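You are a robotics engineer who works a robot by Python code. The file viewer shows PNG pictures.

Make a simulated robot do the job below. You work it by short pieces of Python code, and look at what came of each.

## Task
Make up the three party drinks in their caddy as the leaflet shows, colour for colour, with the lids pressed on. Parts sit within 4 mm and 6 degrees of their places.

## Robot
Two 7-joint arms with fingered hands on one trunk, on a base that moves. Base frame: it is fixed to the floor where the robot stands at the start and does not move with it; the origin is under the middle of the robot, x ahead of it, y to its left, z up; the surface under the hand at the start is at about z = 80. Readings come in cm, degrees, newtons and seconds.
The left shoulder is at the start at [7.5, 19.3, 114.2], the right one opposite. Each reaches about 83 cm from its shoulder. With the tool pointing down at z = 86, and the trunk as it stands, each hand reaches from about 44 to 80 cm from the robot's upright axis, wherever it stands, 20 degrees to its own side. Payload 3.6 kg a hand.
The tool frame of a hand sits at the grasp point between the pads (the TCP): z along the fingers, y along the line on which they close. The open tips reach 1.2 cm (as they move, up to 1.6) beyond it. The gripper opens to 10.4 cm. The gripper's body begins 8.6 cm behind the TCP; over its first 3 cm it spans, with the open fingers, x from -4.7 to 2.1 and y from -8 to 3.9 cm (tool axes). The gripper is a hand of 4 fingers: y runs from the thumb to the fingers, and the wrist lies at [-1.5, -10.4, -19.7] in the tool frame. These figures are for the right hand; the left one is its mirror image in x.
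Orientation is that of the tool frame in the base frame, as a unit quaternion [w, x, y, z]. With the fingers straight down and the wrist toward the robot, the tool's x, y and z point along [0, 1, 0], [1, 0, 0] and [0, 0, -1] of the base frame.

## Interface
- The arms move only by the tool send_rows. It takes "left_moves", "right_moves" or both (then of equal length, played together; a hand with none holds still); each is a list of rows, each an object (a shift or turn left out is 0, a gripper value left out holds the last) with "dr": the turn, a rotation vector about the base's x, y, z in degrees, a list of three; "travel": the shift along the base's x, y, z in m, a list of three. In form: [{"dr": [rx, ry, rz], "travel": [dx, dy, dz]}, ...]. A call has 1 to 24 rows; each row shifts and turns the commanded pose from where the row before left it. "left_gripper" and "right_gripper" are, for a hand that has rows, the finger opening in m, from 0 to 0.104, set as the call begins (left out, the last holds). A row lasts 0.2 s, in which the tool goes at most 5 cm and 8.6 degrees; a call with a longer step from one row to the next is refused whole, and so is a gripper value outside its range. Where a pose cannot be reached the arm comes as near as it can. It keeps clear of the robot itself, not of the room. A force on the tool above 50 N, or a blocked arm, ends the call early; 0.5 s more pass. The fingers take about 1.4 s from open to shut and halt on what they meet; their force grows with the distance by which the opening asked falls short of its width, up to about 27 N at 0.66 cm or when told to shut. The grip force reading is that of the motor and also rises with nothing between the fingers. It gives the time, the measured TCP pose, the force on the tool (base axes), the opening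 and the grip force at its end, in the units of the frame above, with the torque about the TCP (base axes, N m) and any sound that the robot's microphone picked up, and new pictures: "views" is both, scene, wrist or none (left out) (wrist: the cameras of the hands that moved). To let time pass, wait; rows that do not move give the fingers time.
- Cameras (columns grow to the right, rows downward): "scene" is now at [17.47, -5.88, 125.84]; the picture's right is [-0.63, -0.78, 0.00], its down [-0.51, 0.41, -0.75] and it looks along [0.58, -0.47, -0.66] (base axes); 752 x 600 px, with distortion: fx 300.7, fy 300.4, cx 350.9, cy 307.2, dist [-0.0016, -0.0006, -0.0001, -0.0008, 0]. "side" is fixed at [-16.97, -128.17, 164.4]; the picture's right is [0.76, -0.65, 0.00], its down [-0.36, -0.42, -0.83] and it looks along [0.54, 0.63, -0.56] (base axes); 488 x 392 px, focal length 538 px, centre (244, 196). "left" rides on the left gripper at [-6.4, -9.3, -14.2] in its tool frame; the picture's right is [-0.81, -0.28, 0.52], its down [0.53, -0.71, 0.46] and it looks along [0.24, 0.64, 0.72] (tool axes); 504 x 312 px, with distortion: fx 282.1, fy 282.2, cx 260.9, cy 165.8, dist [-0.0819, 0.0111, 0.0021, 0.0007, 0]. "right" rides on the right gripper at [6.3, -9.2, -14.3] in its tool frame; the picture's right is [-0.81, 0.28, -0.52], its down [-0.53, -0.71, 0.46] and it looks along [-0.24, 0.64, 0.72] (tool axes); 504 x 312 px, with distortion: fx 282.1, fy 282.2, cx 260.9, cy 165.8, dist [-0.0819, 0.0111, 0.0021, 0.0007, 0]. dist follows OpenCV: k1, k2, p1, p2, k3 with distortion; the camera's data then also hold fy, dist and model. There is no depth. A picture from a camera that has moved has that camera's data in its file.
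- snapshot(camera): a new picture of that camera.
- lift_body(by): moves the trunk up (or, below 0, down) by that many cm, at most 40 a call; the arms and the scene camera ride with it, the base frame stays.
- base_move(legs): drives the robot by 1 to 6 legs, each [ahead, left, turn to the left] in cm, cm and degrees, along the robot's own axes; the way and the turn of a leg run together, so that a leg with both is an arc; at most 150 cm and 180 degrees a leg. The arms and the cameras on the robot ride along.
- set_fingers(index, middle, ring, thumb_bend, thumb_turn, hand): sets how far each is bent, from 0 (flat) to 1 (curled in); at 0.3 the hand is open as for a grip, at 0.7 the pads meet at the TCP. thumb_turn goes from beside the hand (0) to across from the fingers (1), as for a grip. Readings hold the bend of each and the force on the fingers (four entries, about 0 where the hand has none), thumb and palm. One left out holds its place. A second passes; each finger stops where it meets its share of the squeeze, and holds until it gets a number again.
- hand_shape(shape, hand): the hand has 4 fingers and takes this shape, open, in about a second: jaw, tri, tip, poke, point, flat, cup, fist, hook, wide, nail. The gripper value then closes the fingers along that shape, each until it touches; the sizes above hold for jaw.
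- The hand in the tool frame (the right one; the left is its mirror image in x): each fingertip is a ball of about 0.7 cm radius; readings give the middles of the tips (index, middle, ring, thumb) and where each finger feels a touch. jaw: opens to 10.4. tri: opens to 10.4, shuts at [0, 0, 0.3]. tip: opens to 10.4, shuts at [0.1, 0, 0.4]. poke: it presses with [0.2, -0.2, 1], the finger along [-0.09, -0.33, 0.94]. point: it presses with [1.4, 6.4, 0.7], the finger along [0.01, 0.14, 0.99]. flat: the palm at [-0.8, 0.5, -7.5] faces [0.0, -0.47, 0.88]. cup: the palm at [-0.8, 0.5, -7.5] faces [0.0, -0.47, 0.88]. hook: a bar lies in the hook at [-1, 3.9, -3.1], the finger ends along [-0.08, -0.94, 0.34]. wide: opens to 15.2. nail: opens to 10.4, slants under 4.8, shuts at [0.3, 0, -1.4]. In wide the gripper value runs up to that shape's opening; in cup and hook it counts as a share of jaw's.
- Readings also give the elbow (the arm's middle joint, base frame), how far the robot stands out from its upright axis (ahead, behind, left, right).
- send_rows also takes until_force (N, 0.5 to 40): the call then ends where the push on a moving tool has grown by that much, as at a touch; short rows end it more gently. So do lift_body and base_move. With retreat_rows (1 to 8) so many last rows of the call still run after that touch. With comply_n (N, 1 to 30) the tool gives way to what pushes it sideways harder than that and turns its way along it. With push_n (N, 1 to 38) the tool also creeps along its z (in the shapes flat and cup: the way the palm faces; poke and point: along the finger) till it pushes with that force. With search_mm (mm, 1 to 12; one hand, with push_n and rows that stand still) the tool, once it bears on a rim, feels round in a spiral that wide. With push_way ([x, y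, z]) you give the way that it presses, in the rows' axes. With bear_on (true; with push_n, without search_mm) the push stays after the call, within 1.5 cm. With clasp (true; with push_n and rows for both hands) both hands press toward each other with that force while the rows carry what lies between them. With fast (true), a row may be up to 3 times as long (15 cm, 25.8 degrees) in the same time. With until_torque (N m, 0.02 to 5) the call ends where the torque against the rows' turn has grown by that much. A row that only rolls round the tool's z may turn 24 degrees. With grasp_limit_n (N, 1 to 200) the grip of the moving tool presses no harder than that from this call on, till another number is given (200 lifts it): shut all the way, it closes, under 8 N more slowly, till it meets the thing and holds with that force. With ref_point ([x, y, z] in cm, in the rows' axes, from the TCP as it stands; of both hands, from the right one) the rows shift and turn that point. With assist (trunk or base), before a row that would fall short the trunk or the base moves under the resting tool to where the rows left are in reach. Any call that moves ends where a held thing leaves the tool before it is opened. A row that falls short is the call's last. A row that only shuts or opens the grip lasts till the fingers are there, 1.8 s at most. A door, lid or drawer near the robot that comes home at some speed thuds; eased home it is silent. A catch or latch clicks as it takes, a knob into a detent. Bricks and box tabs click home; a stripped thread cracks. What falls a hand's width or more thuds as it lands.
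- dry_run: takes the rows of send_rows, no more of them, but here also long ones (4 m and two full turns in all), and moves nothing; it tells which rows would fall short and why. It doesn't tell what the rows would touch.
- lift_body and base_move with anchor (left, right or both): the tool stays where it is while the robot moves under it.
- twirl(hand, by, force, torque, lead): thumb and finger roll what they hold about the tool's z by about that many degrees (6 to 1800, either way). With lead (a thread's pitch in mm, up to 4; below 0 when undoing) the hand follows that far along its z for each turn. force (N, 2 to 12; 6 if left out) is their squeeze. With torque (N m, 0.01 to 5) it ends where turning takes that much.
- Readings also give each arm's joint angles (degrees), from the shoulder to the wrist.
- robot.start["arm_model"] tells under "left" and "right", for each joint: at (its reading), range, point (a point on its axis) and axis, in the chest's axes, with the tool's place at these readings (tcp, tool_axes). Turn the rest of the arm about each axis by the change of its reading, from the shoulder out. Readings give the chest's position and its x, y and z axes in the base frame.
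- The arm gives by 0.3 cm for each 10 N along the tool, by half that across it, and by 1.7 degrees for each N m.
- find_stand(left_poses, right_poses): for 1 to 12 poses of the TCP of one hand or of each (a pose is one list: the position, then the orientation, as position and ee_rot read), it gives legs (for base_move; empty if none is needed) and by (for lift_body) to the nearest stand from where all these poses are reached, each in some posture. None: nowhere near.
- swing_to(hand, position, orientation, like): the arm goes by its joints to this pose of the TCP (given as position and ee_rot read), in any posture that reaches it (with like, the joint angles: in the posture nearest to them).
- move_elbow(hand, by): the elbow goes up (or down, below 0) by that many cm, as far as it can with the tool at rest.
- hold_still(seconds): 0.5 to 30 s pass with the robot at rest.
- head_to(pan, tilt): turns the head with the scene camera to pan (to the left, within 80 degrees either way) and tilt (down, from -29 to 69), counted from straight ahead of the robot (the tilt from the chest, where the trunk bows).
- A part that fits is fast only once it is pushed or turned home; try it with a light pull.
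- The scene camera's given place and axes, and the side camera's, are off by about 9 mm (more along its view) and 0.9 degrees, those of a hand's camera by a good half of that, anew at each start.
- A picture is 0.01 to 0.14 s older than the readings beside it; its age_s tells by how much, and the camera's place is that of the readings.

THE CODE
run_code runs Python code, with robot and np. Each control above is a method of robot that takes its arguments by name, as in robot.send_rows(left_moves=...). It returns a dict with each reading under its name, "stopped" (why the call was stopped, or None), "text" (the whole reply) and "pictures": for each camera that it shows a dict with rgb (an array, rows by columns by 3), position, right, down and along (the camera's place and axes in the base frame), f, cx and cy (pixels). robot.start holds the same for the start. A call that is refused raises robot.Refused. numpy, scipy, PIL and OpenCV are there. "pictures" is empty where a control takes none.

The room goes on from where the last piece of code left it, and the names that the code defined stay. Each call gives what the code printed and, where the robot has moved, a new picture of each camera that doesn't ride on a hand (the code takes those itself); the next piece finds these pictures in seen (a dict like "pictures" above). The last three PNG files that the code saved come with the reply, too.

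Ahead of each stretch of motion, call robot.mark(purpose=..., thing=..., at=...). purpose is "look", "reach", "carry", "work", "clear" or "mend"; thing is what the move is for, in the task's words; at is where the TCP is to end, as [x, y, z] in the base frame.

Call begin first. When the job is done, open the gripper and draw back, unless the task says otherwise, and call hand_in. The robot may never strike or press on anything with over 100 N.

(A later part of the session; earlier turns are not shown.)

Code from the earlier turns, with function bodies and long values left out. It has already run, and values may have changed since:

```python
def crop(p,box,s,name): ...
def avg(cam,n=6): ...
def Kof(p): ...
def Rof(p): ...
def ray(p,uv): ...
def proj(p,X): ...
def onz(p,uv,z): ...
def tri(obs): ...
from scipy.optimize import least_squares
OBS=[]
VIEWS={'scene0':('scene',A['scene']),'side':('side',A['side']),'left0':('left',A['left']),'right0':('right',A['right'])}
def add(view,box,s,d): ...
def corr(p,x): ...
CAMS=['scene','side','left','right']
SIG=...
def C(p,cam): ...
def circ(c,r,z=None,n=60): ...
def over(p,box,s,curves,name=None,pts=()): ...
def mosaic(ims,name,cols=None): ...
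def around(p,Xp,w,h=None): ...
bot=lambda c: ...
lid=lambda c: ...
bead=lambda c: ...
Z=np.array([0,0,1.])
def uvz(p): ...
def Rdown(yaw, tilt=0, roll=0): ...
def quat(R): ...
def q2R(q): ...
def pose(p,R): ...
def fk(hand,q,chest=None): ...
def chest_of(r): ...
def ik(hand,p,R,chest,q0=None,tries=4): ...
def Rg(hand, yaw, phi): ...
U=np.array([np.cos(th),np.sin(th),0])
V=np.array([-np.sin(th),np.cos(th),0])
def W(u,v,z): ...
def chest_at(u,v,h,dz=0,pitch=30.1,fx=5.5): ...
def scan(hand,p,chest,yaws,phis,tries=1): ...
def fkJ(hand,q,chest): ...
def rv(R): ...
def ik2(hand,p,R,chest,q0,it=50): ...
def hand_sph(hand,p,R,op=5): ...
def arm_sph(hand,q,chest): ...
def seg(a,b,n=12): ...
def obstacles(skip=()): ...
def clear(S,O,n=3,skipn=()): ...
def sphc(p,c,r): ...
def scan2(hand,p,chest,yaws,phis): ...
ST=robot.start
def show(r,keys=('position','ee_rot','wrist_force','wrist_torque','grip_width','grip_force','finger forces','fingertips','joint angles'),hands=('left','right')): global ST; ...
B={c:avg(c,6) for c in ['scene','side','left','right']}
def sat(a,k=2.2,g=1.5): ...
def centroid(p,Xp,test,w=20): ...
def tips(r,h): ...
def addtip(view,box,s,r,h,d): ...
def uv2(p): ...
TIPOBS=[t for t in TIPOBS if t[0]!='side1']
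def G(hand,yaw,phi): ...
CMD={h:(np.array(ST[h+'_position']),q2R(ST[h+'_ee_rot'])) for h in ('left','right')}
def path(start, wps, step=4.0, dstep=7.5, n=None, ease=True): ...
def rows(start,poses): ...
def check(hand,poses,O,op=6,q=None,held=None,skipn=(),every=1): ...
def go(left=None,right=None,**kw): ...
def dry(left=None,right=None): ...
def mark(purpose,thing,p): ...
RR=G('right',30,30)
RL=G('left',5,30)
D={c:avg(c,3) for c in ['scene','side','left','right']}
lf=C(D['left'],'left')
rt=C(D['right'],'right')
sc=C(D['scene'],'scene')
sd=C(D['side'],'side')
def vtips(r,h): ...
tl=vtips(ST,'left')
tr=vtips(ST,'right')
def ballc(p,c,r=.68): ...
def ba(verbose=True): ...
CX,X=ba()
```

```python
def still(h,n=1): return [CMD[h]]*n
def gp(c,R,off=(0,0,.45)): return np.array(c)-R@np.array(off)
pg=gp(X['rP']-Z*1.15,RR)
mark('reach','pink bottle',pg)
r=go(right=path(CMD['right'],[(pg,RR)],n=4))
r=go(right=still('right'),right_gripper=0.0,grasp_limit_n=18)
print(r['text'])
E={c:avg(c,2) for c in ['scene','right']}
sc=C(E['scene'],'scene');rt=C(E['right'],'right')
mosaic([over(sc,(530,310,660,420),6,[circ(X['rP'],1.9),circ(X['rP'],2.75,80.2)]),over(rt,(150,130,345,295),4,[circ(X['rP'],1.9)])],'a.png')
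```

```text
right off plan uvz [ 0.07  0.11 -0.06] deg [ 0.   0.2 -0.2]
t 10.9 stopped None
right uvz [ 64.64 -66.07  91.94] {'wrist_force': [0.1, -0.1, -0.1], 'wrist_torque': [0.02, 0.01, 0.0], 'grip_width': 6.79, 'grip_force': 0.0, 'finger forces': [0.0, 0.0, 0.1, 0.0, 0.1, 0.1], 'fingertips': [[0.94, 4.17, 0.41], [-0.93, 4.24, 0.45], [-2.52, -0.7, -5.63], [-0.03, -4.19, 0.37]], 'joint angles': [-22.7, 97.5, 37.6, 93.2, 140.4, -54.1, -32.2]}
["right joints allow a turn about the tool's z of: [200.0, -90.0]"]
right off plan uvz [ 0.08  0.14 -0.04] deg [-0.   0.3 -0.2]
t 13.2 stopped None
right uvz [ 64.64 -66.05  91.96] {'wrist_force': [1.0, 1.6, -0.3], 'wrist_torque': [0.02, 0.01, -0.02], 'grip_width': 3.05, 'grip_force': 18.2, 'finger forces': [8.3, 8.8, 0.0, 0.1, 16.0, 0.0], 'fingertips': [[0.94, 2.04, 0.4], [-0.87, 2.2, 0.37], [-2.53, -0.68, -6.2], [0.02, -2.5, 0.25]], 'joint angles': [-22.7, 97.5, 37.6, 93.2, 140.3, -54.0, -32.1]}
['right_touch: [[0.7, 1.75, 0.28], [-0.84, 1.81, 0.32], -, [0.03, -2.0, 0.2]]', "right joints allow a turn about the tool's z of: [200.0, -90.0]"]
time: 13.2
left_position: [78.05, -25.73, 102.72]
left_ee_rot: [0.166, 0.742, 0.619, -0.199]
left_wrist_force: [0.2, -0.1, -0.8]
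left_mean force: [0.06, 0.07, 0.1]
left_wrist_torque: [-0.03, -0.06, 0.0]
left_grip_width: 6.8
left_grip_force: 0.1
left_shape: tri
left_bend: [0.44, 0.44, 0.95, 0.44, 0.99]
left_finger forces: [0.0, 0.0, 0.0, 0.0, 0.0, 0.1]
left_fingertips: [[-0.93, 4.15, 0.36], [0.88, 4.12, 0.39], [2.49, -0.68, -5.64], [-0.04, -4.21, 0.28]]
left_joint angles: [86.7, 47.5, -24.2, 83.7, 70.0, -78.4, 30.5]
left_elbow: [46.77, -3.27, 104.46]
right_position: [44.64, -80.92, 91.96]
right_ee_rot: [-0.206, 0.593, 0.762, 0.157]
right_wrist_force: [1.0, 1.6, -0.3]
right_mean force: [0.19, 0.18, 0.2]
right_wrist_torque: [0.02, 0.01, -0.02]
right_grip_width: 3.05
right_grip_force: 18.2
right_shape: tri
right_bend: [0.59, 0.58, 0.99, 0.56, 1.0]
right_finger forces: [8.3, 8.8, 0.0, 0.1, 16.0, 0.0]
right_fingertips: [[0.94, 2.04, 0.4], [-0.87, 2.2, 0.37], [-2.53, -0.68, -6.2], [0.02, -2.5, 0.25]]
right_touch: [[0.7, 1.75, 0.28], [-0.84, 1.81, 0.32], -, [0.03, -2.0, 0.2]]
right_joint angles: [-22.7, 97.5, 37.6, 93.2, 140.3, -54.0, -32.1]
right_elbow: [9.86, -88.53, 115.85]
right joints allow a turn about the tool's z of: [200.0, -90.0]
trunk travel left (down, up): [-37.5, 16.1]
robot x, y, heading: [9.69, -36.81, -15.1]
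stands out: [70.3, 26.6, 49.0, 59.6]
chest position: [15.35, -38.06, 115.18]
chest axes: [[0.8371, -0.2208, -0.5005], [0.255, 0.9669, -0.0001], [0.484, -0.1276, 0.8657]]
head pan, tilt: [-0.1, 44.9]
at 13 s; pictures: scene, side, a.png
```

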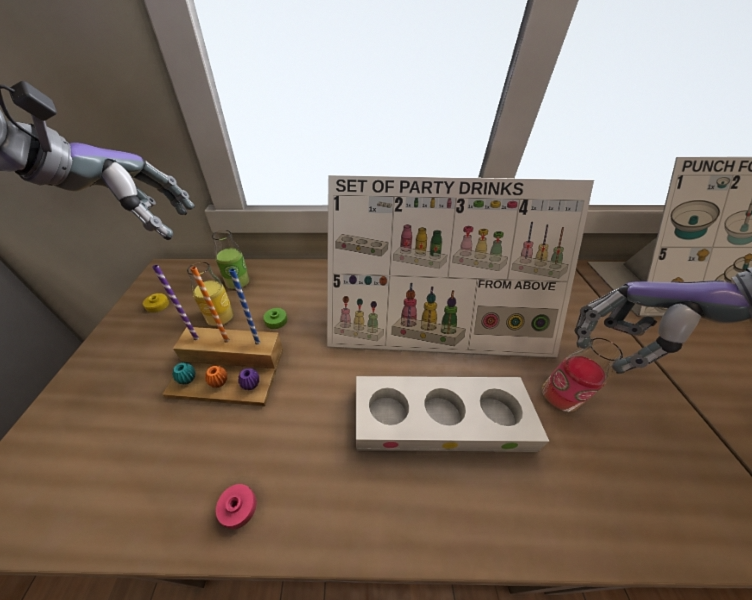

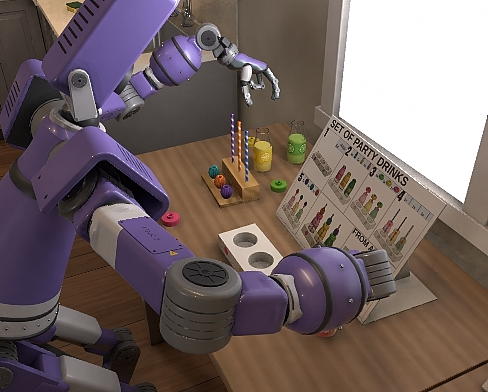

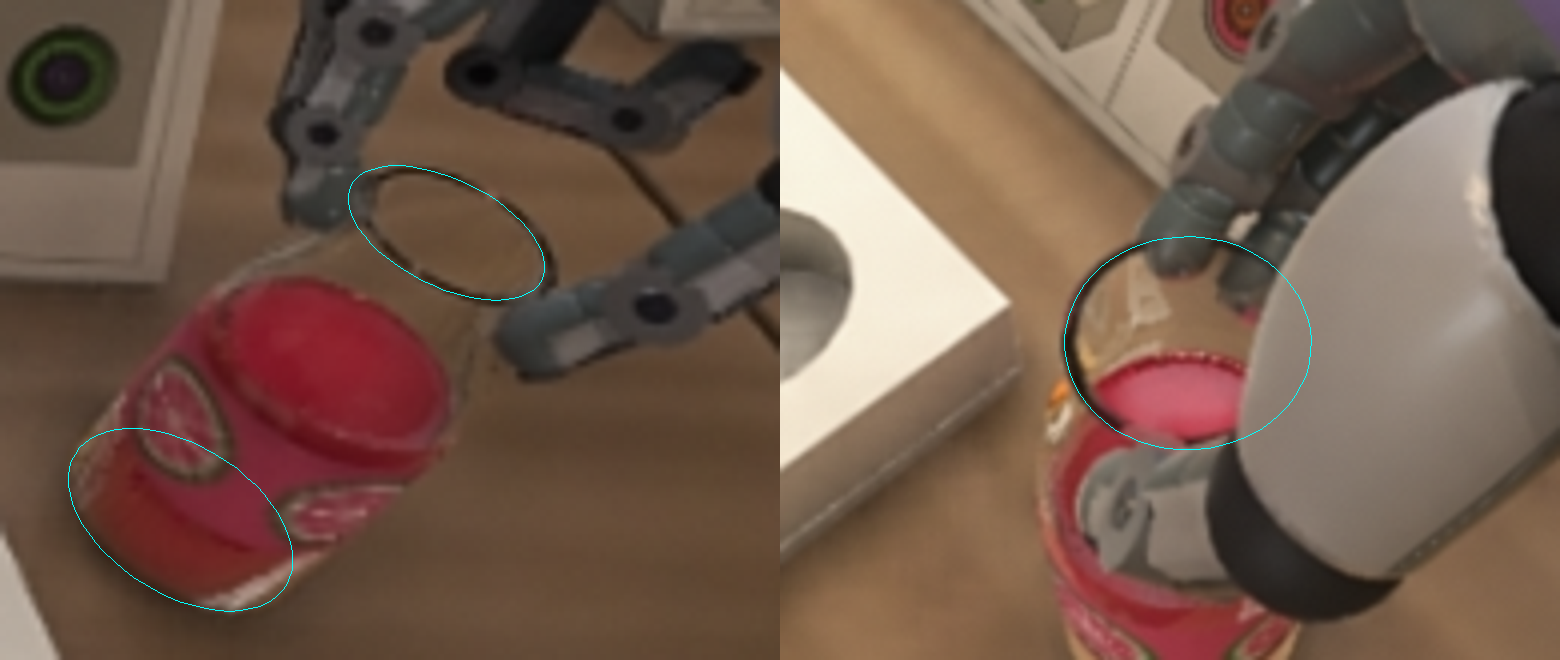

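```python
def cur(h): return np.array(ST[h+'_position']),q2R(ST[h+'_ee_rot'])
def touch_center(r,h):
    p,R=np.array(r[h+'_position']),q2R(r[h+'_ee_rot']);T=[p+R@np.array(t) for t in r[h+'_touch'] if t is not None and not isinstance(t,str) and len(t)==3]
    T=np.array(T);s=least_squares(lambda x:np.linalg.norm(T[:,:2]-x[:2],axis=1)-x[2],[*T[:,:2].mean(0),2]);return s.x,T[:,2]
print(ST['right_touch']);c,zs=touch_center(ST,'right');print(uv2([c[0],c[1],0]),c[2],zs,uv2(X['rP']))
rim=np.r_[(c[:2]+X['rP'][:2])/2,X['rP'][2]]
p,R=CMD['right'];inh=R.T@(rim-p);print(inh)
R2=G('right',50,30)
tg=np.r_[X['hP'][:2],X['rP'][2]+4.6]-R2@inh
pr=path(CMD['right'],[(p+Z*4.0,R),(p+Z*6.5+V*5-U*1,G('right',34,30)),(tg+Z*1.9-V*4,G('right',48,30)),(tg,R2)],step=2.8,dstep=5)
print(len(pr));check('right',pr,obstacles(['rP']),op=3,every=3)
for a,b in pr: print(uv2(a+b@inh-Z*12.6),end='')
dry(right=pr)
mark('carry','pink bottle',tg)
r=go(right=pr)
print(r['right_mean force'] if 'right_mean force' in r else '')
E={c:avg(c,2) for c in ['scene','right','side']}
sc=C(E['scene'],'scene');rt=C(E['right'],'right');sd=C(E['side'],'side')
def botc(rim): return [circ(rim,1.9),circ(rim-Z*12.55,2.7),circ(rim-Z*10,2.78)]
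rim=pr[-1][0]+R2@inh
mosaic([over(sc,around(sc,rim-Z*7,90,120),7,botc(rim)+[circ(X['hP'],2.95)]),over(rt,(150,130,345,312),4.5,botc(rim)),over(sd,around(sd,rim-Z*7,70,100),8,botc(rim)+[circ(X['hP'],2.95)])],'a.png')
```

```text
[[0.7, 1.75, 0.28], [-0.84, 1.81, 0.32], None, [0.03, -2.0, 0.2]]
[ 64.59 -66.06   0.  ] 1.9492178660200317 [92.05907158 91.25343444 91.8119667 ] [ 64.45 -65.99  92.76]
[ 0.51737037  0.0393633  -0.5792017 ]
15
0 [ 64.6 -66.2  93.5] err 0.1 marg 26 [-26, 96, 45, 94, 137, -57, -29] elb [ 32.7 -82.6 115.3] [(8.0, 'leaf', 'f2'), (13.2, 'table', 'f2')]
3 [ 63.7 -62.1  98.4] err 0.1 marg 31 [-24, 96, 53, 101, 133, -61, -18] elb [ 32.7 -82.6 115.9] [(11.3, 'leaf', 'f2'), (18.1, 'table', 'f2')]
6 [ 62.3 -54.8  98.5] err 0.1 marg 32 [-28, 100, 55, 111, 131, -54, -12] elb [ 34.8 -82.  117. ] [(12.8, 'leaf', 'f2'), (18.2, 'table', 'f2')]
9 [ 61.  -47.2  98.5] err 0.1 marg 25 [-32, 108, 59, 118, 128, -46, -5] elb [ 38.8 -80.5 118.6] [(14.3, 'leaf', 'f2'), (18.2, 'table', 'f2')]
12 [ 60.6 -40.   98.1] err 0.1 marg 24 [-36, 120, 62, 120, 126, -39, 2] elb [ 44.2 -77.3 120.1] [(14.8, 'leaf', 'f2'), (17.8, 'table', 'f2')]
14 [ 60.6 -37.5  96.6] err 0.1 marg 22 [-39, 125, 61, 119, 125, -34, 3] elb [ 46.3 -75.7 120.2] [(14.2, 'leaf', 'f2'), (16.3, 'table', 'f2')]
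[ 64.52 -66.03  81.64][ 64.52 -66.03  83.99][ 64.26 -64.79  85.54][ 63.69 -61.98  86.56][ 63.23 -59.56  86.66][ 62.75 -57.14  86.66][ 62.24 -54.65  86.66][ 61.74 -52.12  86.66][ 61.29 -49.57  86.66][ 60.9  -47.04  86.66][ 60.62 -44.56  86.66][ 60.48 -42.14  86.66][ 60.47 -39.82  86.24][ 60.46 -38.15  85.23][ 60.46 -37.37  84.76]every row is in reach
right fingertips at the last pose, as now bent (base frame): [[49.5, -50.4, 96.8], [50.4, -51.5, 95.9], [50.7, -57.1, 100.7], [46.2, -53.7, 96.4]]
right off plan uvz [ 0.1  -0.08  0.08] deg [0.1 0.  0.2]
t 16.7 stopped None
right uvz [ 60.66 -37.58  96.68] {'wrist_force': [0.1, -0.6, -2.5], 'wrist_torque': [0.01, 0.01, 0.02], 'grip_width': 2.95, 'grip_force': 18.3, 'finger forces': [7.9, 8.3, 0.0, 0.1, 16.0, 0.0], 'fingertips': [[0.8, 2.11, 0.4], [-0.87, 2.2, 0.37], [-2.5, -0.42, -6.61], [0.02, -2.5, 0.25]], 'joint angles': [-27.2, 129.3, 47.9, 118.9, 139.5, -29.0, -8.4]}
['right_touch: [[0.65, 1.75, 0.3], [-0.83, 1.78, 0.36], -, [0.0, -2.1, 0.2]]', "right joints allow a turn about the tool's z of: [30.0, -90.0]"]
at 17 s; pictures: scene, side
```

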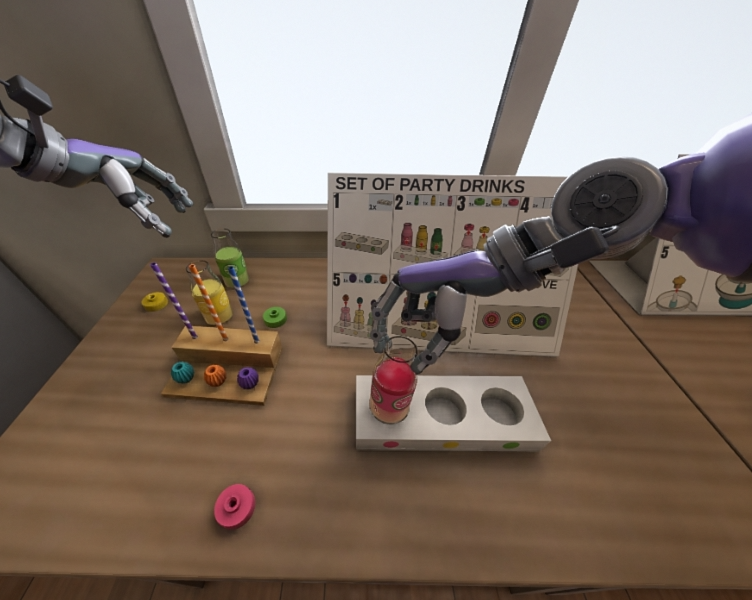

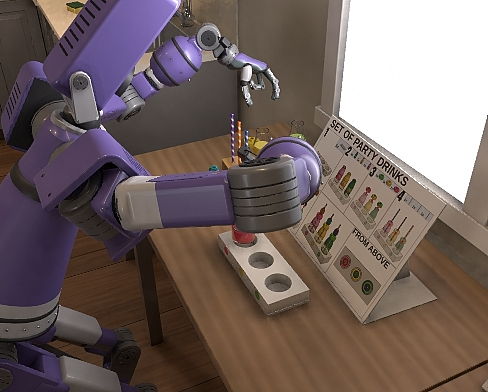

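```python
mosaic([over(sc,around(sc,rim-Z*7,90,120),7,botc(rim)+[circ(X['hP'],2.95),circ(X['hY'],2.95)]),over(rt,(150,130,345,312),4.5,botc(rim)),over(sd,around(sd,rim-Z*10,50,70),12,botc(rim)+[circ(X['hP'],2.95),circ(X['hY'],2.95)])],'b.png')
print(E['scene']['position'],E['scene']['along'])
```

```text
[ 28.39 -41.46 124.91] [ 0.6844 -0.1818 -0.7061]
at 17 s; pictures: none, as the robot has not moved
```

View /workdir/runs/start0/b.png

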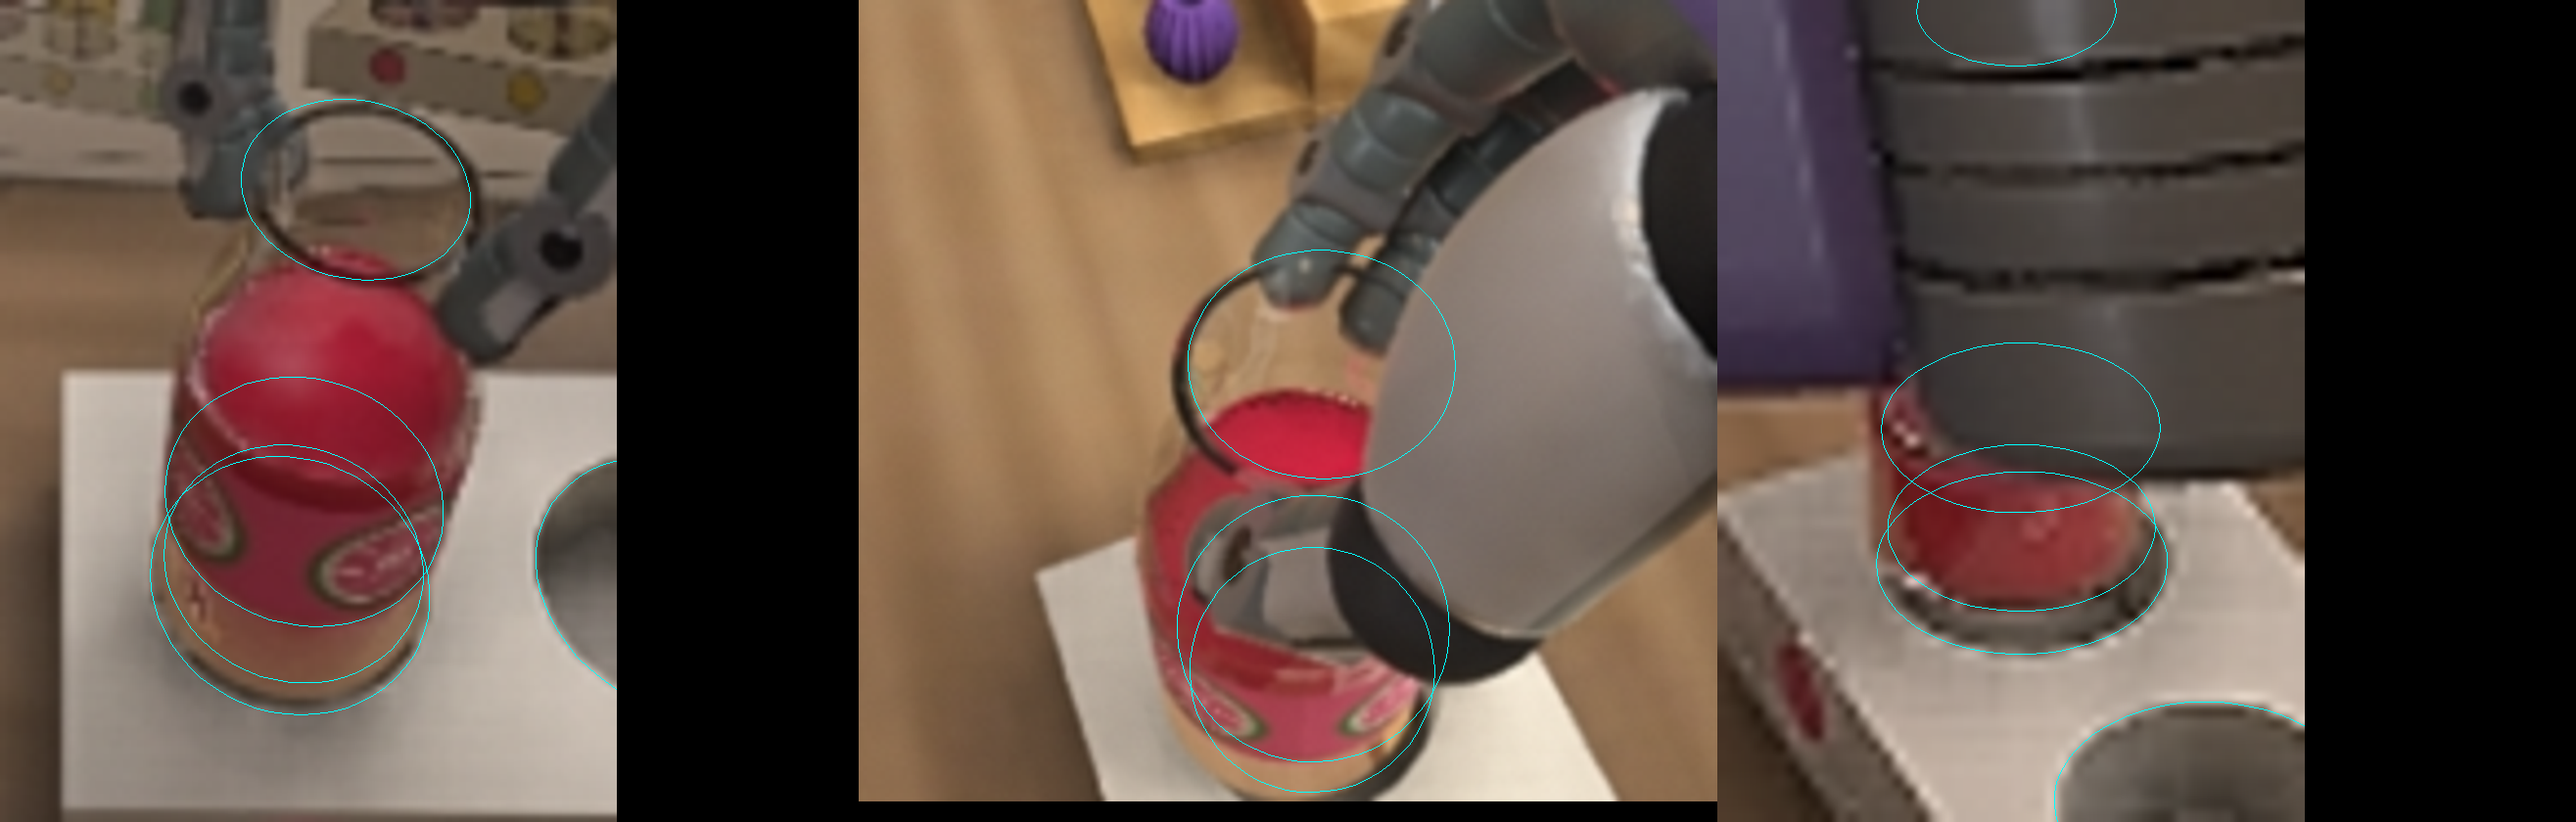

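```python
p,R=CMD['right'];p1=p+U*.25-V*.08
mark('carry','pink bottle',p1-Z*3.7)
r=go(right=[(p1-Z*z,R) for z in (.4,.9,1.4,1.9,2.4,2.9,3.3,3.6,3.9,4.2)],until_force=3)
print(uv2(np.array(r['right_position'])-p))
```

```text
right off plan uvz [0.22 0.01 0.63] deg [0.3 0.1 0.1]
t 19.2 stopped stopped in row 10 (right hand): the force on the tool changed by as much as was asked; the commanded pose now lies on the row's line, as far along as the tool got
right uvz [ 61.03 -37.57  93.03] {'wrist_force': [-0.7, 0.4, -2.5], 'wrist_torque': [-0.04, -0.01, 0.02], 'grip_width': 3.01, 'grip_force': 18.0, 'finger forces': [8.2, 8.4, 0.0, 0.0, 16.5, 0.0], 'fingertips': [[0.9, 2.2, 0.4], [-0.91, 2.23, 0.38], [-2.5, -0.41, -6.62], [0.11, -2.52, 0.36]], 'joint angles': [-33.0, 130.1, 47.6, 117.5, 137.6, -25.5, -11.1]}
['right_touch: [[0.88, 1.7, 0.32], [-0.84, 1.87, 0.4], -, [0.11, -1.96, 0.15]]', "right joints allow a turn about the tool's z of: [20.0, -90.0]", "stopped in row 10 (right hand): the force on the tool changed by as much as was asked; the commanded pose now lies on the row's line, as far along as the tool got"]
[ 0.47 -0.07 -3.57]
at 19 s; pictures: scene, side
```

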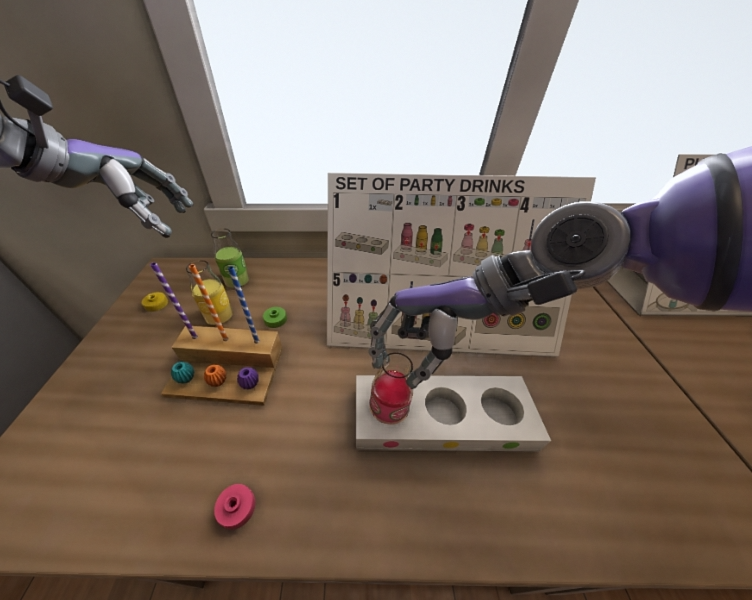

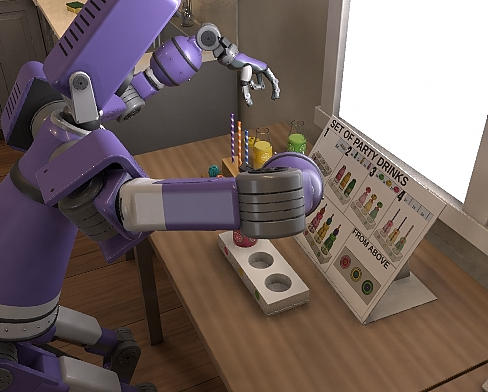

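```python
def online(start,ps,mp):
    pts=[start[0]]+[a for a,b in ps];best=None
    for i in range(len(ps)):
        a,b=pts[i],pts[i+1];d=b-a;t=np.clip((mp-a)@d/max(d@d,1e-9),0,1);q=a+t*d;e=np.linalg.norm(q-mp)
        if best is None or e<best[0]: best=(e,q,ps[i][1])
    return best[1],best[2]
def go(left=None,right=None,quiet=False,**kw):
    a={}
    if left is not None: a['left_moves']=rows(CMD['left'],left)
    if right is not None: a['right_moves']=rows(CMD['right'],right)
    r=robot.send_rows(**a,**kw)
    global ST
    ST=r
    for h,ps in (('left',left),('right',right)):
        if ps is None: continue
        mp,mR=np.array(r[h+'_position']),q2R(r[h+'_ee_rot'])
        if 'push_n' in kw or 'comply_n' in kw: CMD[h]=(mp,ps[-1][1] if 'comply_n' not in kw else mR)
        elif r['stopped']: CMD[h]=online(CMD[h],ps,mp)
        else: CMD[h]=ps[-1]
        print(h,'t',r['time'],'at',uv2(mp),'off plan',uv2(mp-ps[-1][0]),'deg',np.round(np.degrees(rv(mR@ps[-1][1].T)),1),'F',uv2(r.get(h+'_mean force',r[h+'_wrist_force'])),'w',r[h+'_grip_width'],'ff',r[h+'_finger forces'])
        if not quiet: print('   tips',r[h+'_fingertips'],'touch',r.get(h+'_touch'),'q',r[h+'_joint angles'],'elb',uvz(r[h+'_elbow']))
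    ex=[l for l in r['text'].split('\n') if not l.startswith(('left','right','time','trunk','robot x','stands','chest','head'))]
    if ex: print('  ',ex)
    return r
CMD['right']=(np.r_[p1[:2],ST['right_position'][2]],R)
def los(S,cam,T):
    o=np.array(cam['position']);d=(T-o)/np.linalg.norm(T-o)
    return min((round(float(np.linalg.norm(np.cross(c-o,d))-r),1),n) for c,r,n in S)
for u,v,z,yw,ph in [(50,-80,97,20,20),(50,-76,90,20,30),(52,-80,92,30,30),(47,-78,92,15,45),(55,-82,95,30,30),(45,-75,90,30,45)]:
    Rp=G('right',yw,ph);q,e,m=ik2('right',W(u,v,z),Rp,chest_of(ST),[-20,90,40,100,130,-60,-20],30)
    S=hand_sph('right',W(u,v,z),Rp)+arm_sph('right',q,chest_of(ST))
    print((u,v,z,yw,ph),'%.1f %d'%(e,m),np.round(q),[los(S,sd,np.r_[X[k][:2],zz]) for k,zz in [('hG',84),('hG',94),('hG',101),('hP',94),('hP',101),('hP',113)]],clear(S,obstacles(['rP']),2))
```

```text
(50, -80, 97, 20, 20) 0.0 27 [-24.  61.  76. 101. 112. -87. -24.] [(1.1, 'cam'), (4.9, 'cam'), (8.3, 'cam'), (9.6, 'cam'), (13.0, 'cam'), (19.3, 'cam')] [(17.4, 'table', 'f2'), (25.6, 'leaf', 'f')]
(50, -76, 90, 20, 30) 0.0 32 [-17.  57.  58. 102. 112. -83. -25.] [(4.2, 'cam'), (9.1, 'cam'), (12.9, 'cam'), (14.5, 'cam'), (18.2, 'cam'), (24.9, 'cam')] [(9.7, 'table', 'f2'), (20.7, 'leaf', 'f')]
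(52, -80, 92, 30, 30) 0.0 25 [-15.  70.  53.  84. 122. -89. -39.] [(4.7, 'cam'), (9.4, 'cam'), (13.1, 'cam'), (16.0, 'cam'), (19.3, 'cam'), (25.2, 'fore')] [(11.7, 'table', 'f2'), (21.3, 'leaf', 'f2')]
(47, -78, 92, 15, 45) 0.0 25 [-20.  56.  61.  91. 124. -90. -24.] [(7.1, 'cam'), (11.8, 'cam'), (15.4, 'cam'), (17.0, 'cam'), (20.4, 'cam'), (26.6, 'cam')] [(10.7, 'table', 'f2'), (24.7, 'leaf', 'f')]
(55, -82, 95, 30, 30) 0.0 23 [ -7.  78.  47.  74. 125. -92. -40.] [(4.2, 'fore'), (8.6, 'fore'), (11.9, 'cam'), (14.3, 'fore'), (17.4, 'fore'), (23.0, 'fore')] [(14.7, 'table', 'f2'), (21.4, 'leaf', 'f')]
(45, -75, 90, 30, 45) 0.0 22 [-23.  60.  55.  92. 128. -93. -35.] [(7.7, 'cam'), (12.5, 'cam'), (16.3, 'cam'), (17.9, 'cam'), (21.4, 'cam'), (27.8, 'cam')] [(8.7, 'table', 'f2'), (23.5, 'leaf', 'f2')]
at 19 s; pictures: none, as the robot has not moved
```

```python
p,R=CMD['right']
PARK_R=(W(50,-76,92.5),G('right',25,30))
mark('clear','pink bottle',PARK_R[0])
r=go(right=[(p-Z*.12,R)]*2,right_gripper=.062)
p,R=CMD['right']
pr=path(CMD['right'],[(p+Z*4.5-V*.5,R),(p+Z*6.5-V*8-U*2,G('right',45,30)),PARK_R])
pg=gp(X['rY']-Z*1.15,RL)
pl=path(CMD['left'],[(pg+Z*4,RL),(pg,RL)],n=len(pr))
mark('reach','yellow bottle',pg)
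r=go(left=pl,right=pr)
E={c:avg(c,2) for c in ['scene','left','side']}
sc=C(E['scene'],'scene');lf=C(E['left'],'left');sd=C(E['side'],'side')
rimP=np.r_[X['hP'][:2],X['rP'][2]+.85]
mosaic([over(sc,(150,230,260,330),6,[circ(X['rY'],1.9)]),over(lf,(180,130,360,300),3.6,[circ(X['rY'],1.9)]),over(sc,(350,335,440,435),6,[circ(rimP,1.9)]),over(sd,(215,170,305,270),6,[circ(rimP,1.9)])],'a.png',2)
```

```text
right t 20.1 at [ 60.89 -37.52  92.76] off plan [ 0.08  0.06 -0.15] deg [0.3 0.1 0.1] F [-0.81  1.43 -0.3 ] w 3.63 ff [0.3, 0.0, 0.1, 0.0, 0.0, 0.1]
   tips [[1.1, 2.47, 0.37], [-0.88, 2.5, 0.37], [-2.5, -0.41, -6.62], [0.13, -2.79, 0.35]] touch [[0.78, 1.97, 0.29], None, None, None] q [-33.3, 130.1, 47.6, 117.5, 137.5, -25.3, -11.2] elb [ 47.5 -73.6 121.7]
left t 23.6 at [81.86 -3.85 91.94] off plan [-0.28  0.02 -0.1 ] deg [-0.  -0.2  0.2] F [ 0.19 -0.67 -0.3 ] w 6.8 ff [0.0, 0.1, 0.0, 0.0, 0.0, 0.0]
   tips [[-0.93, 4.15, 0.36], [0.88, 4.12, 0.39], [2.49, -0.68, -5.64], [-0.04, -4.21, 0.28]] touch None q [72.9, 47.3, -23.0, 84.0, 68.4, -66.7, 25.9] elb [42.9  9.1 99.6]
right t 23.6 at [ 49.99 -76.03  92.63] off plan [-0.01 -0.03  0.13] deg [ 0.3 -0.1 -0.1] F [ 0.39  0.11 -0.2 ] w 6.22 ff [0.0, 0.1, 0.0, 0.0, 0.1, 0.0]
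   tips [[0.83, 3.77, 0.37], [-0.87, 3.89, 0.4], [-2.48, -0.78, -5.63], [0.0, -3.92, 0.32]] touch None q [-6.2, 57.1, 57.2, 99.7, 110.8, -93.3, -23.8] elb [ 19.5 -79.3 101. ]
at 24 s; pictures: scene, side, a.png
```

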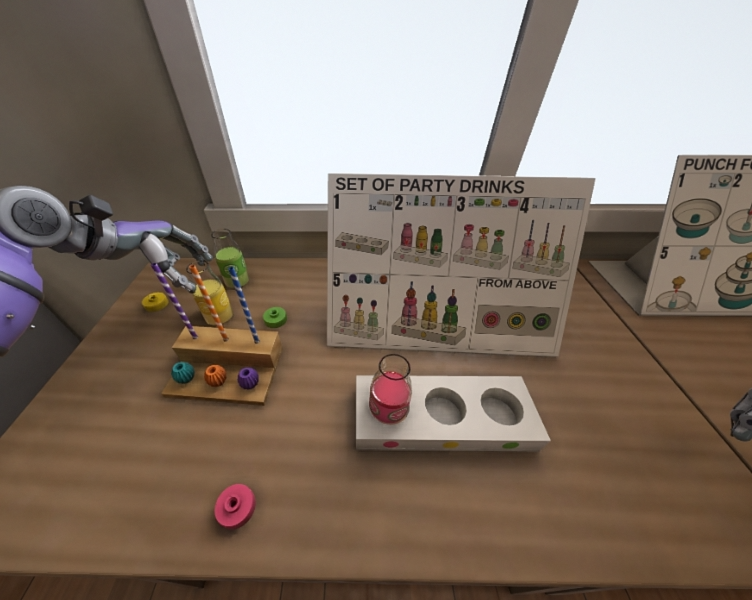

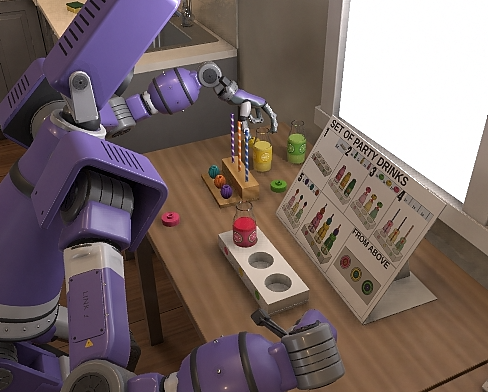

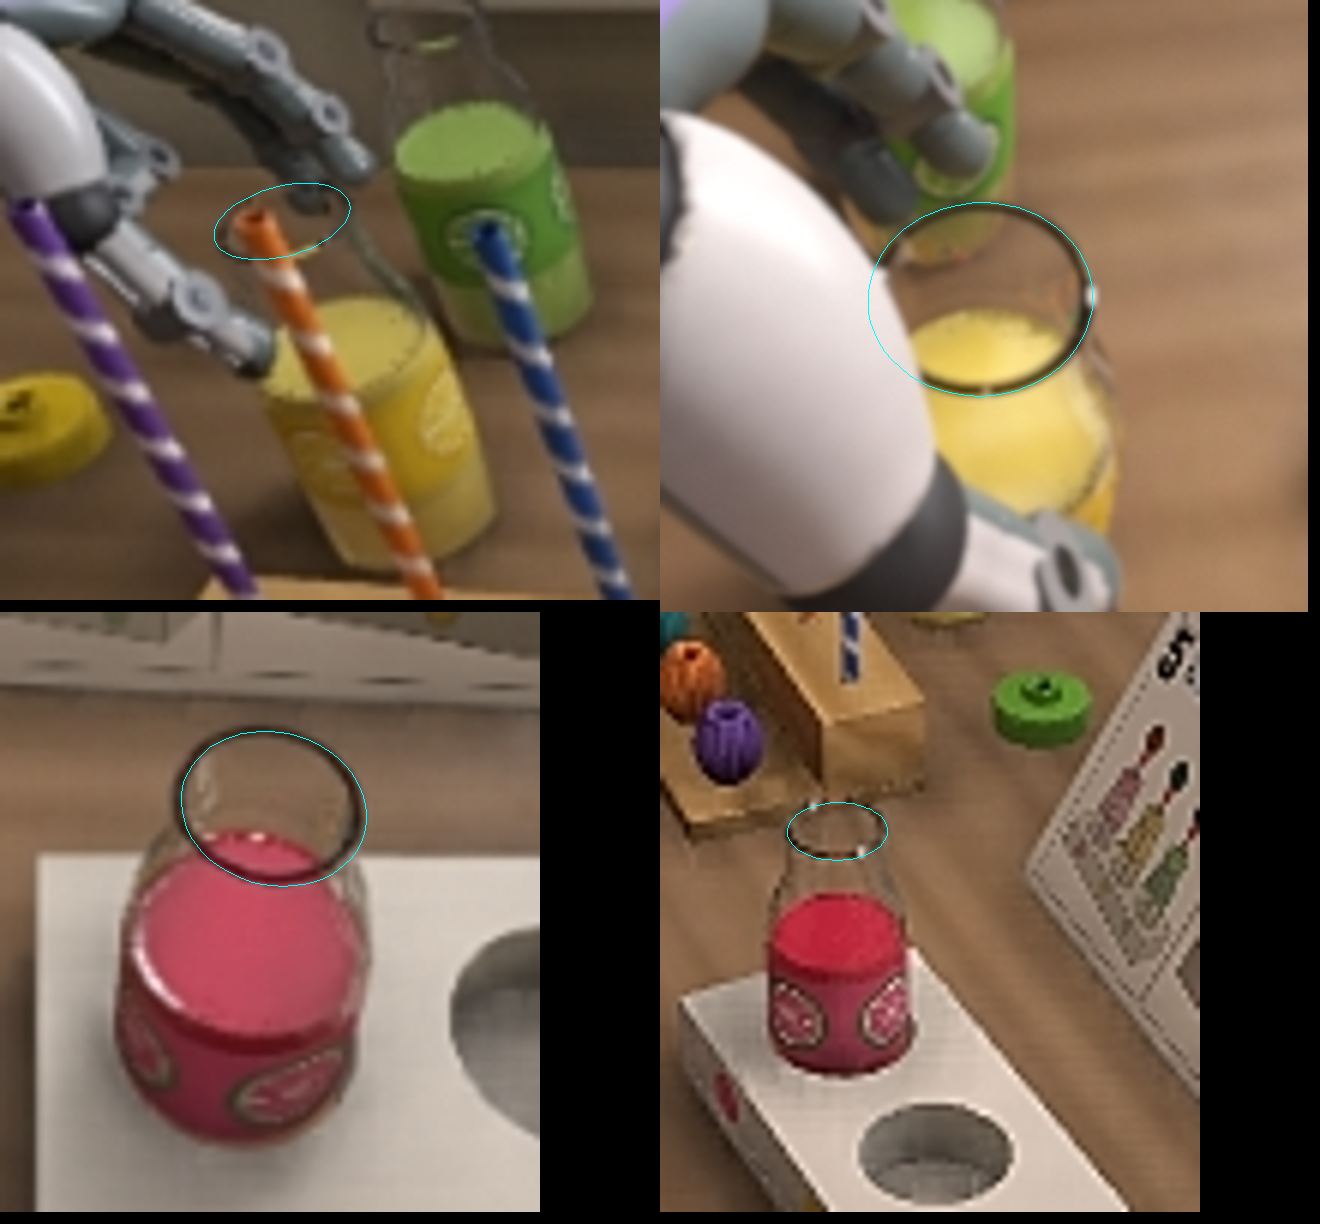

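```python
p,R=CMD['left'];CMD['left']=(p-U*.26+V*.04,R)
r=go(left=[(pg,RL)],left_gripper=0.0,grasp_limit_n=18)
if r['left_grip_width']>4 or r['left_grip_force']<15: r=go(left=still('left'))
c,zs=touch_center(ST,'left');print(uv2([c[0],c[1],0]),c[2],zs,uv2(X['rY']))
X['inP']=rimP
def obst2(skip=(),placed=''):
    O=obstacles(list(skip)+['r'+k for k in placed])
    for k in placed:
        if 'in'+k not in skip: O['in'+k]=(seg(np.r_[X['h'+k][:2],83],np.r_[X['h'+k][:2],88.5],5),2.8);O['nk'+k]=(np.vstack([circ(X['h'+k],1.7,93.4,12),circ(X['h'+k],1.9,91.5,12)]),.3)
    return O
rim=np.r_[(c[:2]+X['rY'][:2])/2,X['rY'][2]]
p,R=CMD['left'];inh=R.T@(rim-p);print(inh)
heldb=lambda p,R:[(p+R@inh-Z*z,2.8,'bottle') for z in (5,7.5,10)]+[(p+R@inh-Z*12.3+2.5*np.array([np.cos(a),np.sin(a),0]),.3,'foot') for a in np.arange(8)*np.pi/4]
R2=G('left',-15,30)
tg=np.r_[X['hY'][:2],X['rP'][2]+4.6]-R2@inh
pl=path(CMD['left'],[(p+Z*9,R),(W(81,-10,111),G('left',2,30)),(W(74,-22,113),G('left',-4,30)),(W(64,-36,111),G('left',-11,30)),(tg+Z*10+V*1.0,R2),(tg+Z*4,R2),(tg,R2)],step=3.7,dstep=5)
print(len(pl));check('left',pl,obst2(['rY'],'P'),op=3,held=heldb,skipn=());dry(left=pl)
```

```text
left t 24.3 at [82.21 -3.88 92.12] off plan [ 0.07 -0.01  0.08] deg [-0.  -0.2  0.2] F [ 0.17  0.15 -0.3 ] w 5.5 ff [0.0, 0.0, 0.1, 0.0, 0.0, 0.0]
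   tips [[-0.9, 3.42, 0.41], [0.87, 3.43, 0.45], [2.49, -0.68, -5.64], [-0.07, -3.48, 0.29]] touch None q [73.7, 46.9, -23.2, 83.2, 68.2, -66.9, 25.7] elb [43.   9.  99.7]
left t 25.2 at [82.21 -3.89 92.13] off plan [ 0.07 -0.02  0.09] deg [-0.  -0.2  0.2] F [ 0.49 -0.03  0.3 ] w 3.3 ff [1.7, 0.4, 0.0, 0.1, 1.7, 0.0]
   tips [[-0.86, 2.24, 0.43], [0.89, 2.36, 0.41], [2.49, -0.68, -5.64], [-0.05, -2.73, 0.32]] touch [[-0.87, 1.72, 0.38], [0.86, 1.72, 0.45], None, [0.14, -1.9, 0.31]] q [73.6, 46.8, -23.2, 83.3, 68.2, -66.8, 25.7] elb [43.   9.  99.7]
[82.21 -4.1   0.  ] 1.8878341628272486 [92.24074299 91.3148362  91.78640662] [82.16 -4.1  92.8 ]
[-0.57795755  0.02381897 -0.54422167]
22
0 [82.1 -3.9 93.9] err 0.0 marg 46 [76, 48, -24, 84, 69, -68, 27] elb [ 43.6   9.2 100.5] [(1.5, 'table', 'bottle'), (3.9, 'sP', 'thb')]
1 [82.1 -3.9 97.5] err 0.0 marg 43 [80, 49, -25, 84, 71, -72, 29] elb [ 44.3   9.6 102.3] [(4.7, 'sP', 't2'), (4.8, 'rack', 'foot')]
2 [ 82.1  -3.9 100.8] err 0.0 marg 40 [86, 50, -27, 84, 72, -75, 31] elb [ 45.1   9.8 104.1] [(5.6, 'sP', 't2'), (5.9, 'rG', 'bottle')]
3 [ 82.   -4.6 104.3] err 0.0 marg 37 [92, 50, -30, 83, 74, -78, 32] elb [ 46.1   9.8 106.1] [(6.2, 'rG', 'foot'), (6.5, 'sP', 'bottle')]
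4 [ 81.7  -6.6 107.9] err 0.0 marg 34 [99, 49, -34, 84, 75, -80, 35] elb [ 47.1   9.5 108.2] [(6.4, 'sP', 'bottle'), (7.1, 'sO', 'bottle')]
5 [ 81.2  -9.  110.4] err 0.0 marg 33 [104, 49, -38, 85, 77, -81, 39] elb [ 47.9   9.1 110. ] [(6.2, 'sO', 'bottle'), (6.8, 'sP', 'foot')]
6 [ 80.5 -11.4 111.5] err 0.0 marg 34 [107, 48, -42, 88, 78, -81, 42] elb [ 48.3   8.9 111. ] [(5.7, 'sO', 'bottle'), (6.7, 'sB', 'foot')]
7 [ 79.  -14.3 112.2] err 0.0 marg 34 [109, 48, -45, 92, 80, -80, 47] elb [ 48.4   8.9 111.7] [(4.4, 'sB', 'foot'), (5.1, 'sO', 'foot')]
8 [ 76.9 -17.6 112.7] err 0.0 marg 35 [111, 48, -48, 98, 81, -80, 53] elb [ 48.5   8.8 112.4] [(2.8, 'sB', 'foot'), (6.2, 'sO', 'foot')]
9 [ 74.8 -20.7 113. ] err 0.0 marg 35 [113, 48, -51, 104, 81, -79, 58] elb [ 48.8   8.6 113. ] [(3.4, 'sB', 'foot'), (8.1, 'sO', 'foot')]
10 [ 72.9 -23.7 113. ] err 0.0 marg 35 [115, 47, -53, 108, 81, -79, 63] elb [ 49.3   8.1 113.6] [(5.4, 'sB', 'foot'), (9.8, 'leaf', 'foot')]
11 [ 70.7 -26.5 112.7] err 0.0 marg 31 [117, 46, -56, 113, 80, -78, 69] elb [ 49.8   7.6 114.2] [(8.2, 'sB', 'foot'), (11.1, 'leaf', 'foot')]
12 [ 68.5 -29.3 112.4] err 0.0 marg 27 [118, 44, -58, 117, 79, -78, 74] elb [ 50.5   6.8 114.7] [(9.7, 'nkP', 'foot'), (11.3, 'sB', 'foot')]
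13 [ 66.4 -32.1 111.9] err 0.0 marg 23 [120, 41, -61, 120, 78, -78, 80] elb [ 51.4   5.6 115.2] [(7.3, 'nkP', 'foot'), (9.9, 'inP', 'foot')]
14 [ 64.6 -35.  111.2] err 0.0 marg 21 [121, 38, -63, 123, 76, -77, 85] elb [ 52.5   4.1 115.7] [(5.7, 'nkP', 'foot'), (8.3, 'inP', 'foot')]
15 [ 63.  -38.1 110.4] err 0.0 marg 20 [122, 33, -66, 124, 73, -77, 89] elb [ 53.7   1.9 116.1] [(4.7, 'nkP', 'bottle'), (7.3, 'inP', 'foot')]
16 [ 61.4 -41.6 109. ] err 0.0 marg 19 [123, 28, -69, 124, 69, -77, 94] elb [ 55.1  -0.8 116.2] [(3.5, 'nkP', 'foot'), (6.1, 'inP', 'foot')]
17 [ 60.6 -44.1 107.1] err 0.0 marg 19 [121, 24, -72, 124, 65, -76, 97] elb [ 56.   -2.9 115.5] [(3.1, 'nkP', 'foot'), (5.3, 'inP', 'foot')]
18 [ 60.5 -45.  104.2] err 0.0 marg 19 [118, 23, -75, 125, 60, -74, 98] elb [ 56.2  -3.5 113.7] [(3.2, 'nkP', 'foot'), (3.8, 'inP', 'foot')]
19 [ 60.5 -45.4 100.5] err 0.0 marg 18 [114, 23, -78, 125, 54, -73, 99] elb [ 56.1  -3.5 111.2] [(2.8, 'inP', 'foot'), (3.2, 'nkP', 'bottle')]
20 [ 60.5 -45.4  97.8] err 0.0 marg 18 [110, 23, -80, 126, 49, -72, 98] elb [ 55.8  -3.4 109.2] [(2.6, 'inP', 'bottle'), (3.2, 'nkP', 'bottle')]
21 [ 60.5 -45.4  96.6] err 0.0 marg 18 [108, 23, -80, 126, 47, -71, 98] elb [ 55.6  -3.4 108.1] [(2.6, 'inP', 'bottle'), (3.3, 'nkP', 'bottle')]
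every row is in reach
left fingertips at the last pose, as now bent (base frame): [[47.6, -61.9, 96.8], [48.6, -60.6, 95.9], [48.1, -55.3, 100.3], [43.8, -58.7, 96.4]]
at 25 s; pictures: scene, side
```

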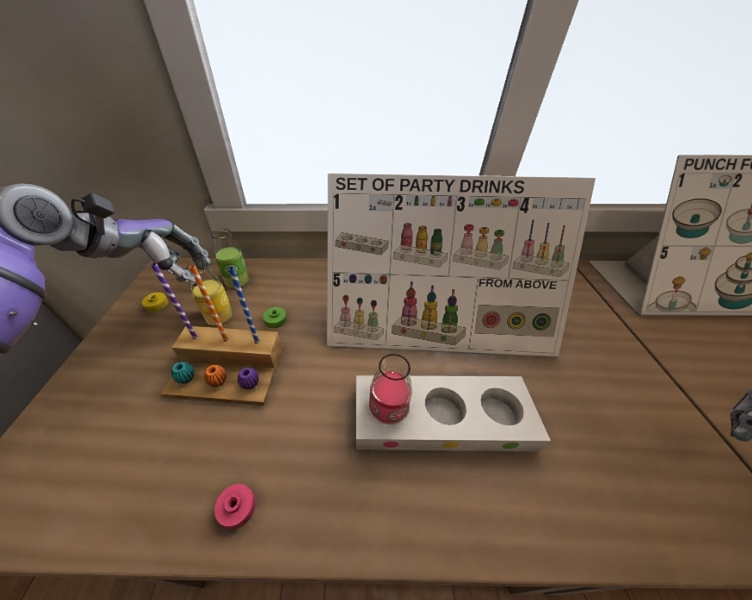

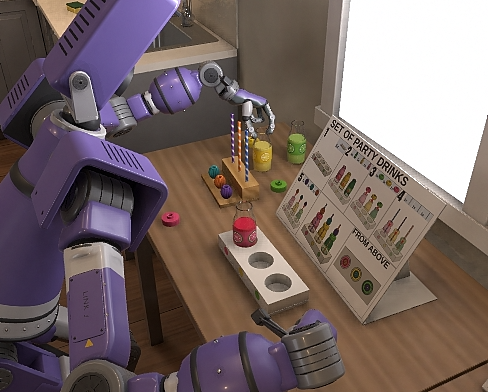

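```python
r=go(left=still('left'),left_gripper=0.0,grasp_limit_n=18)
assert r['left_finger forces'][4]>12
c,zs=touch_center(ST,'left');print(uv2([c[0],c[1],0]),c[2],zs)
pl=path(CMD['left'],[(p+Z*9,R),(W(81.5,-10,111.5),G('left',2,30)),(W(75,-23,114),G('left',-4,30)),(W(64,-36,111.5),G('left',-11,30)),(tg+Z*10+V*.8,R2),(tg+Z*4,R2),(tg,R2)],step=3.7,dstep=5)
mark('carry','yellow bottle',tg)
r=go(left=pl)
def look(n=2,cams=('scene','side','left','right')):
    global E,sc,sd,lf,rt
    E={c:avg(c,n) for c in cams}
    if 'scene' in E: sc=C(E['scene'],'scene')
    if 'side' in E: sd=C(E['side'],'side')
    if 'left' in E: lf=C(E['left'],'left')
    if 'right' in E: rt=C(E['right'],'right')
look()
rim=pl[-1][0]+R2@inh
def botview(k,rim):
    cs=botc(rim)[:2]+[circ(X['h'+k],2.95)]
    mosaic([over(sc,around(sc,rim-Z*9,70,90),8,cs),over(sd,around(sd,rim-Z*10,46,60),12,cs),over(rt,around(rt,rim-Z*10,80,102),7,cs)],'a.png')
botview('Y',rim)
```

```text
left t 25.9 at [82.22 -3.92 92.11] off plan [ 0.08 -0.05  0.07] deg [ 0.  -0.3  0.1] F [ 0.58 -0.6   0.12] w 3.04 ff [8.5, 8.1, 0.0, 0.0, 15.9, 0.0]
   tips [[-0.89, 2.09, 0.45], [0.85, 2.18, 0.39], [2.49, -0.65, -6.27], [-0.09, -2.48, 0.37]] touch [[-0.73, 1.67, 0.28], [0.91, 1.68, 0.41], None, [0.06, -1.9, 0.32]] q [73.6, 46.8, -23.2, 83.3, 68.2, -66.8, 25.7] elb [43.   9.  99.7]
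[82.18 -4.    0.  ] 1.8520477188362403 [92.23901974 91.30778598 91.7945264 ]
left t 30.9 at [ 60.67 -45.38  96.66] off plan [ 0.14 -0.02  0.06] deg [ 0.1 -0.   0.5] F [ 0.04 -0.51 -2.5 ] w 2.96 ff [8.5, 8.5, 0.0, 0.0, 17.1, 0.0]
   tips [[-0.89, 2.09, 0.45], [0.9, 2.27, 0.4], [2.42, -0.4, -6.63], [0.09, -2.48, 0.33]] touch [[-0.8, 1.79, 0.28], [0.85, 1.83, 0.47], None, [0.13, -1.98, 0.23]] q [89.1, 16.5, -62.2, 125.4, 40.7, -86.3, 83.6] elb [53.1 -6.4 99.1]
at 31 s; pictures: scene, side, a.png
```

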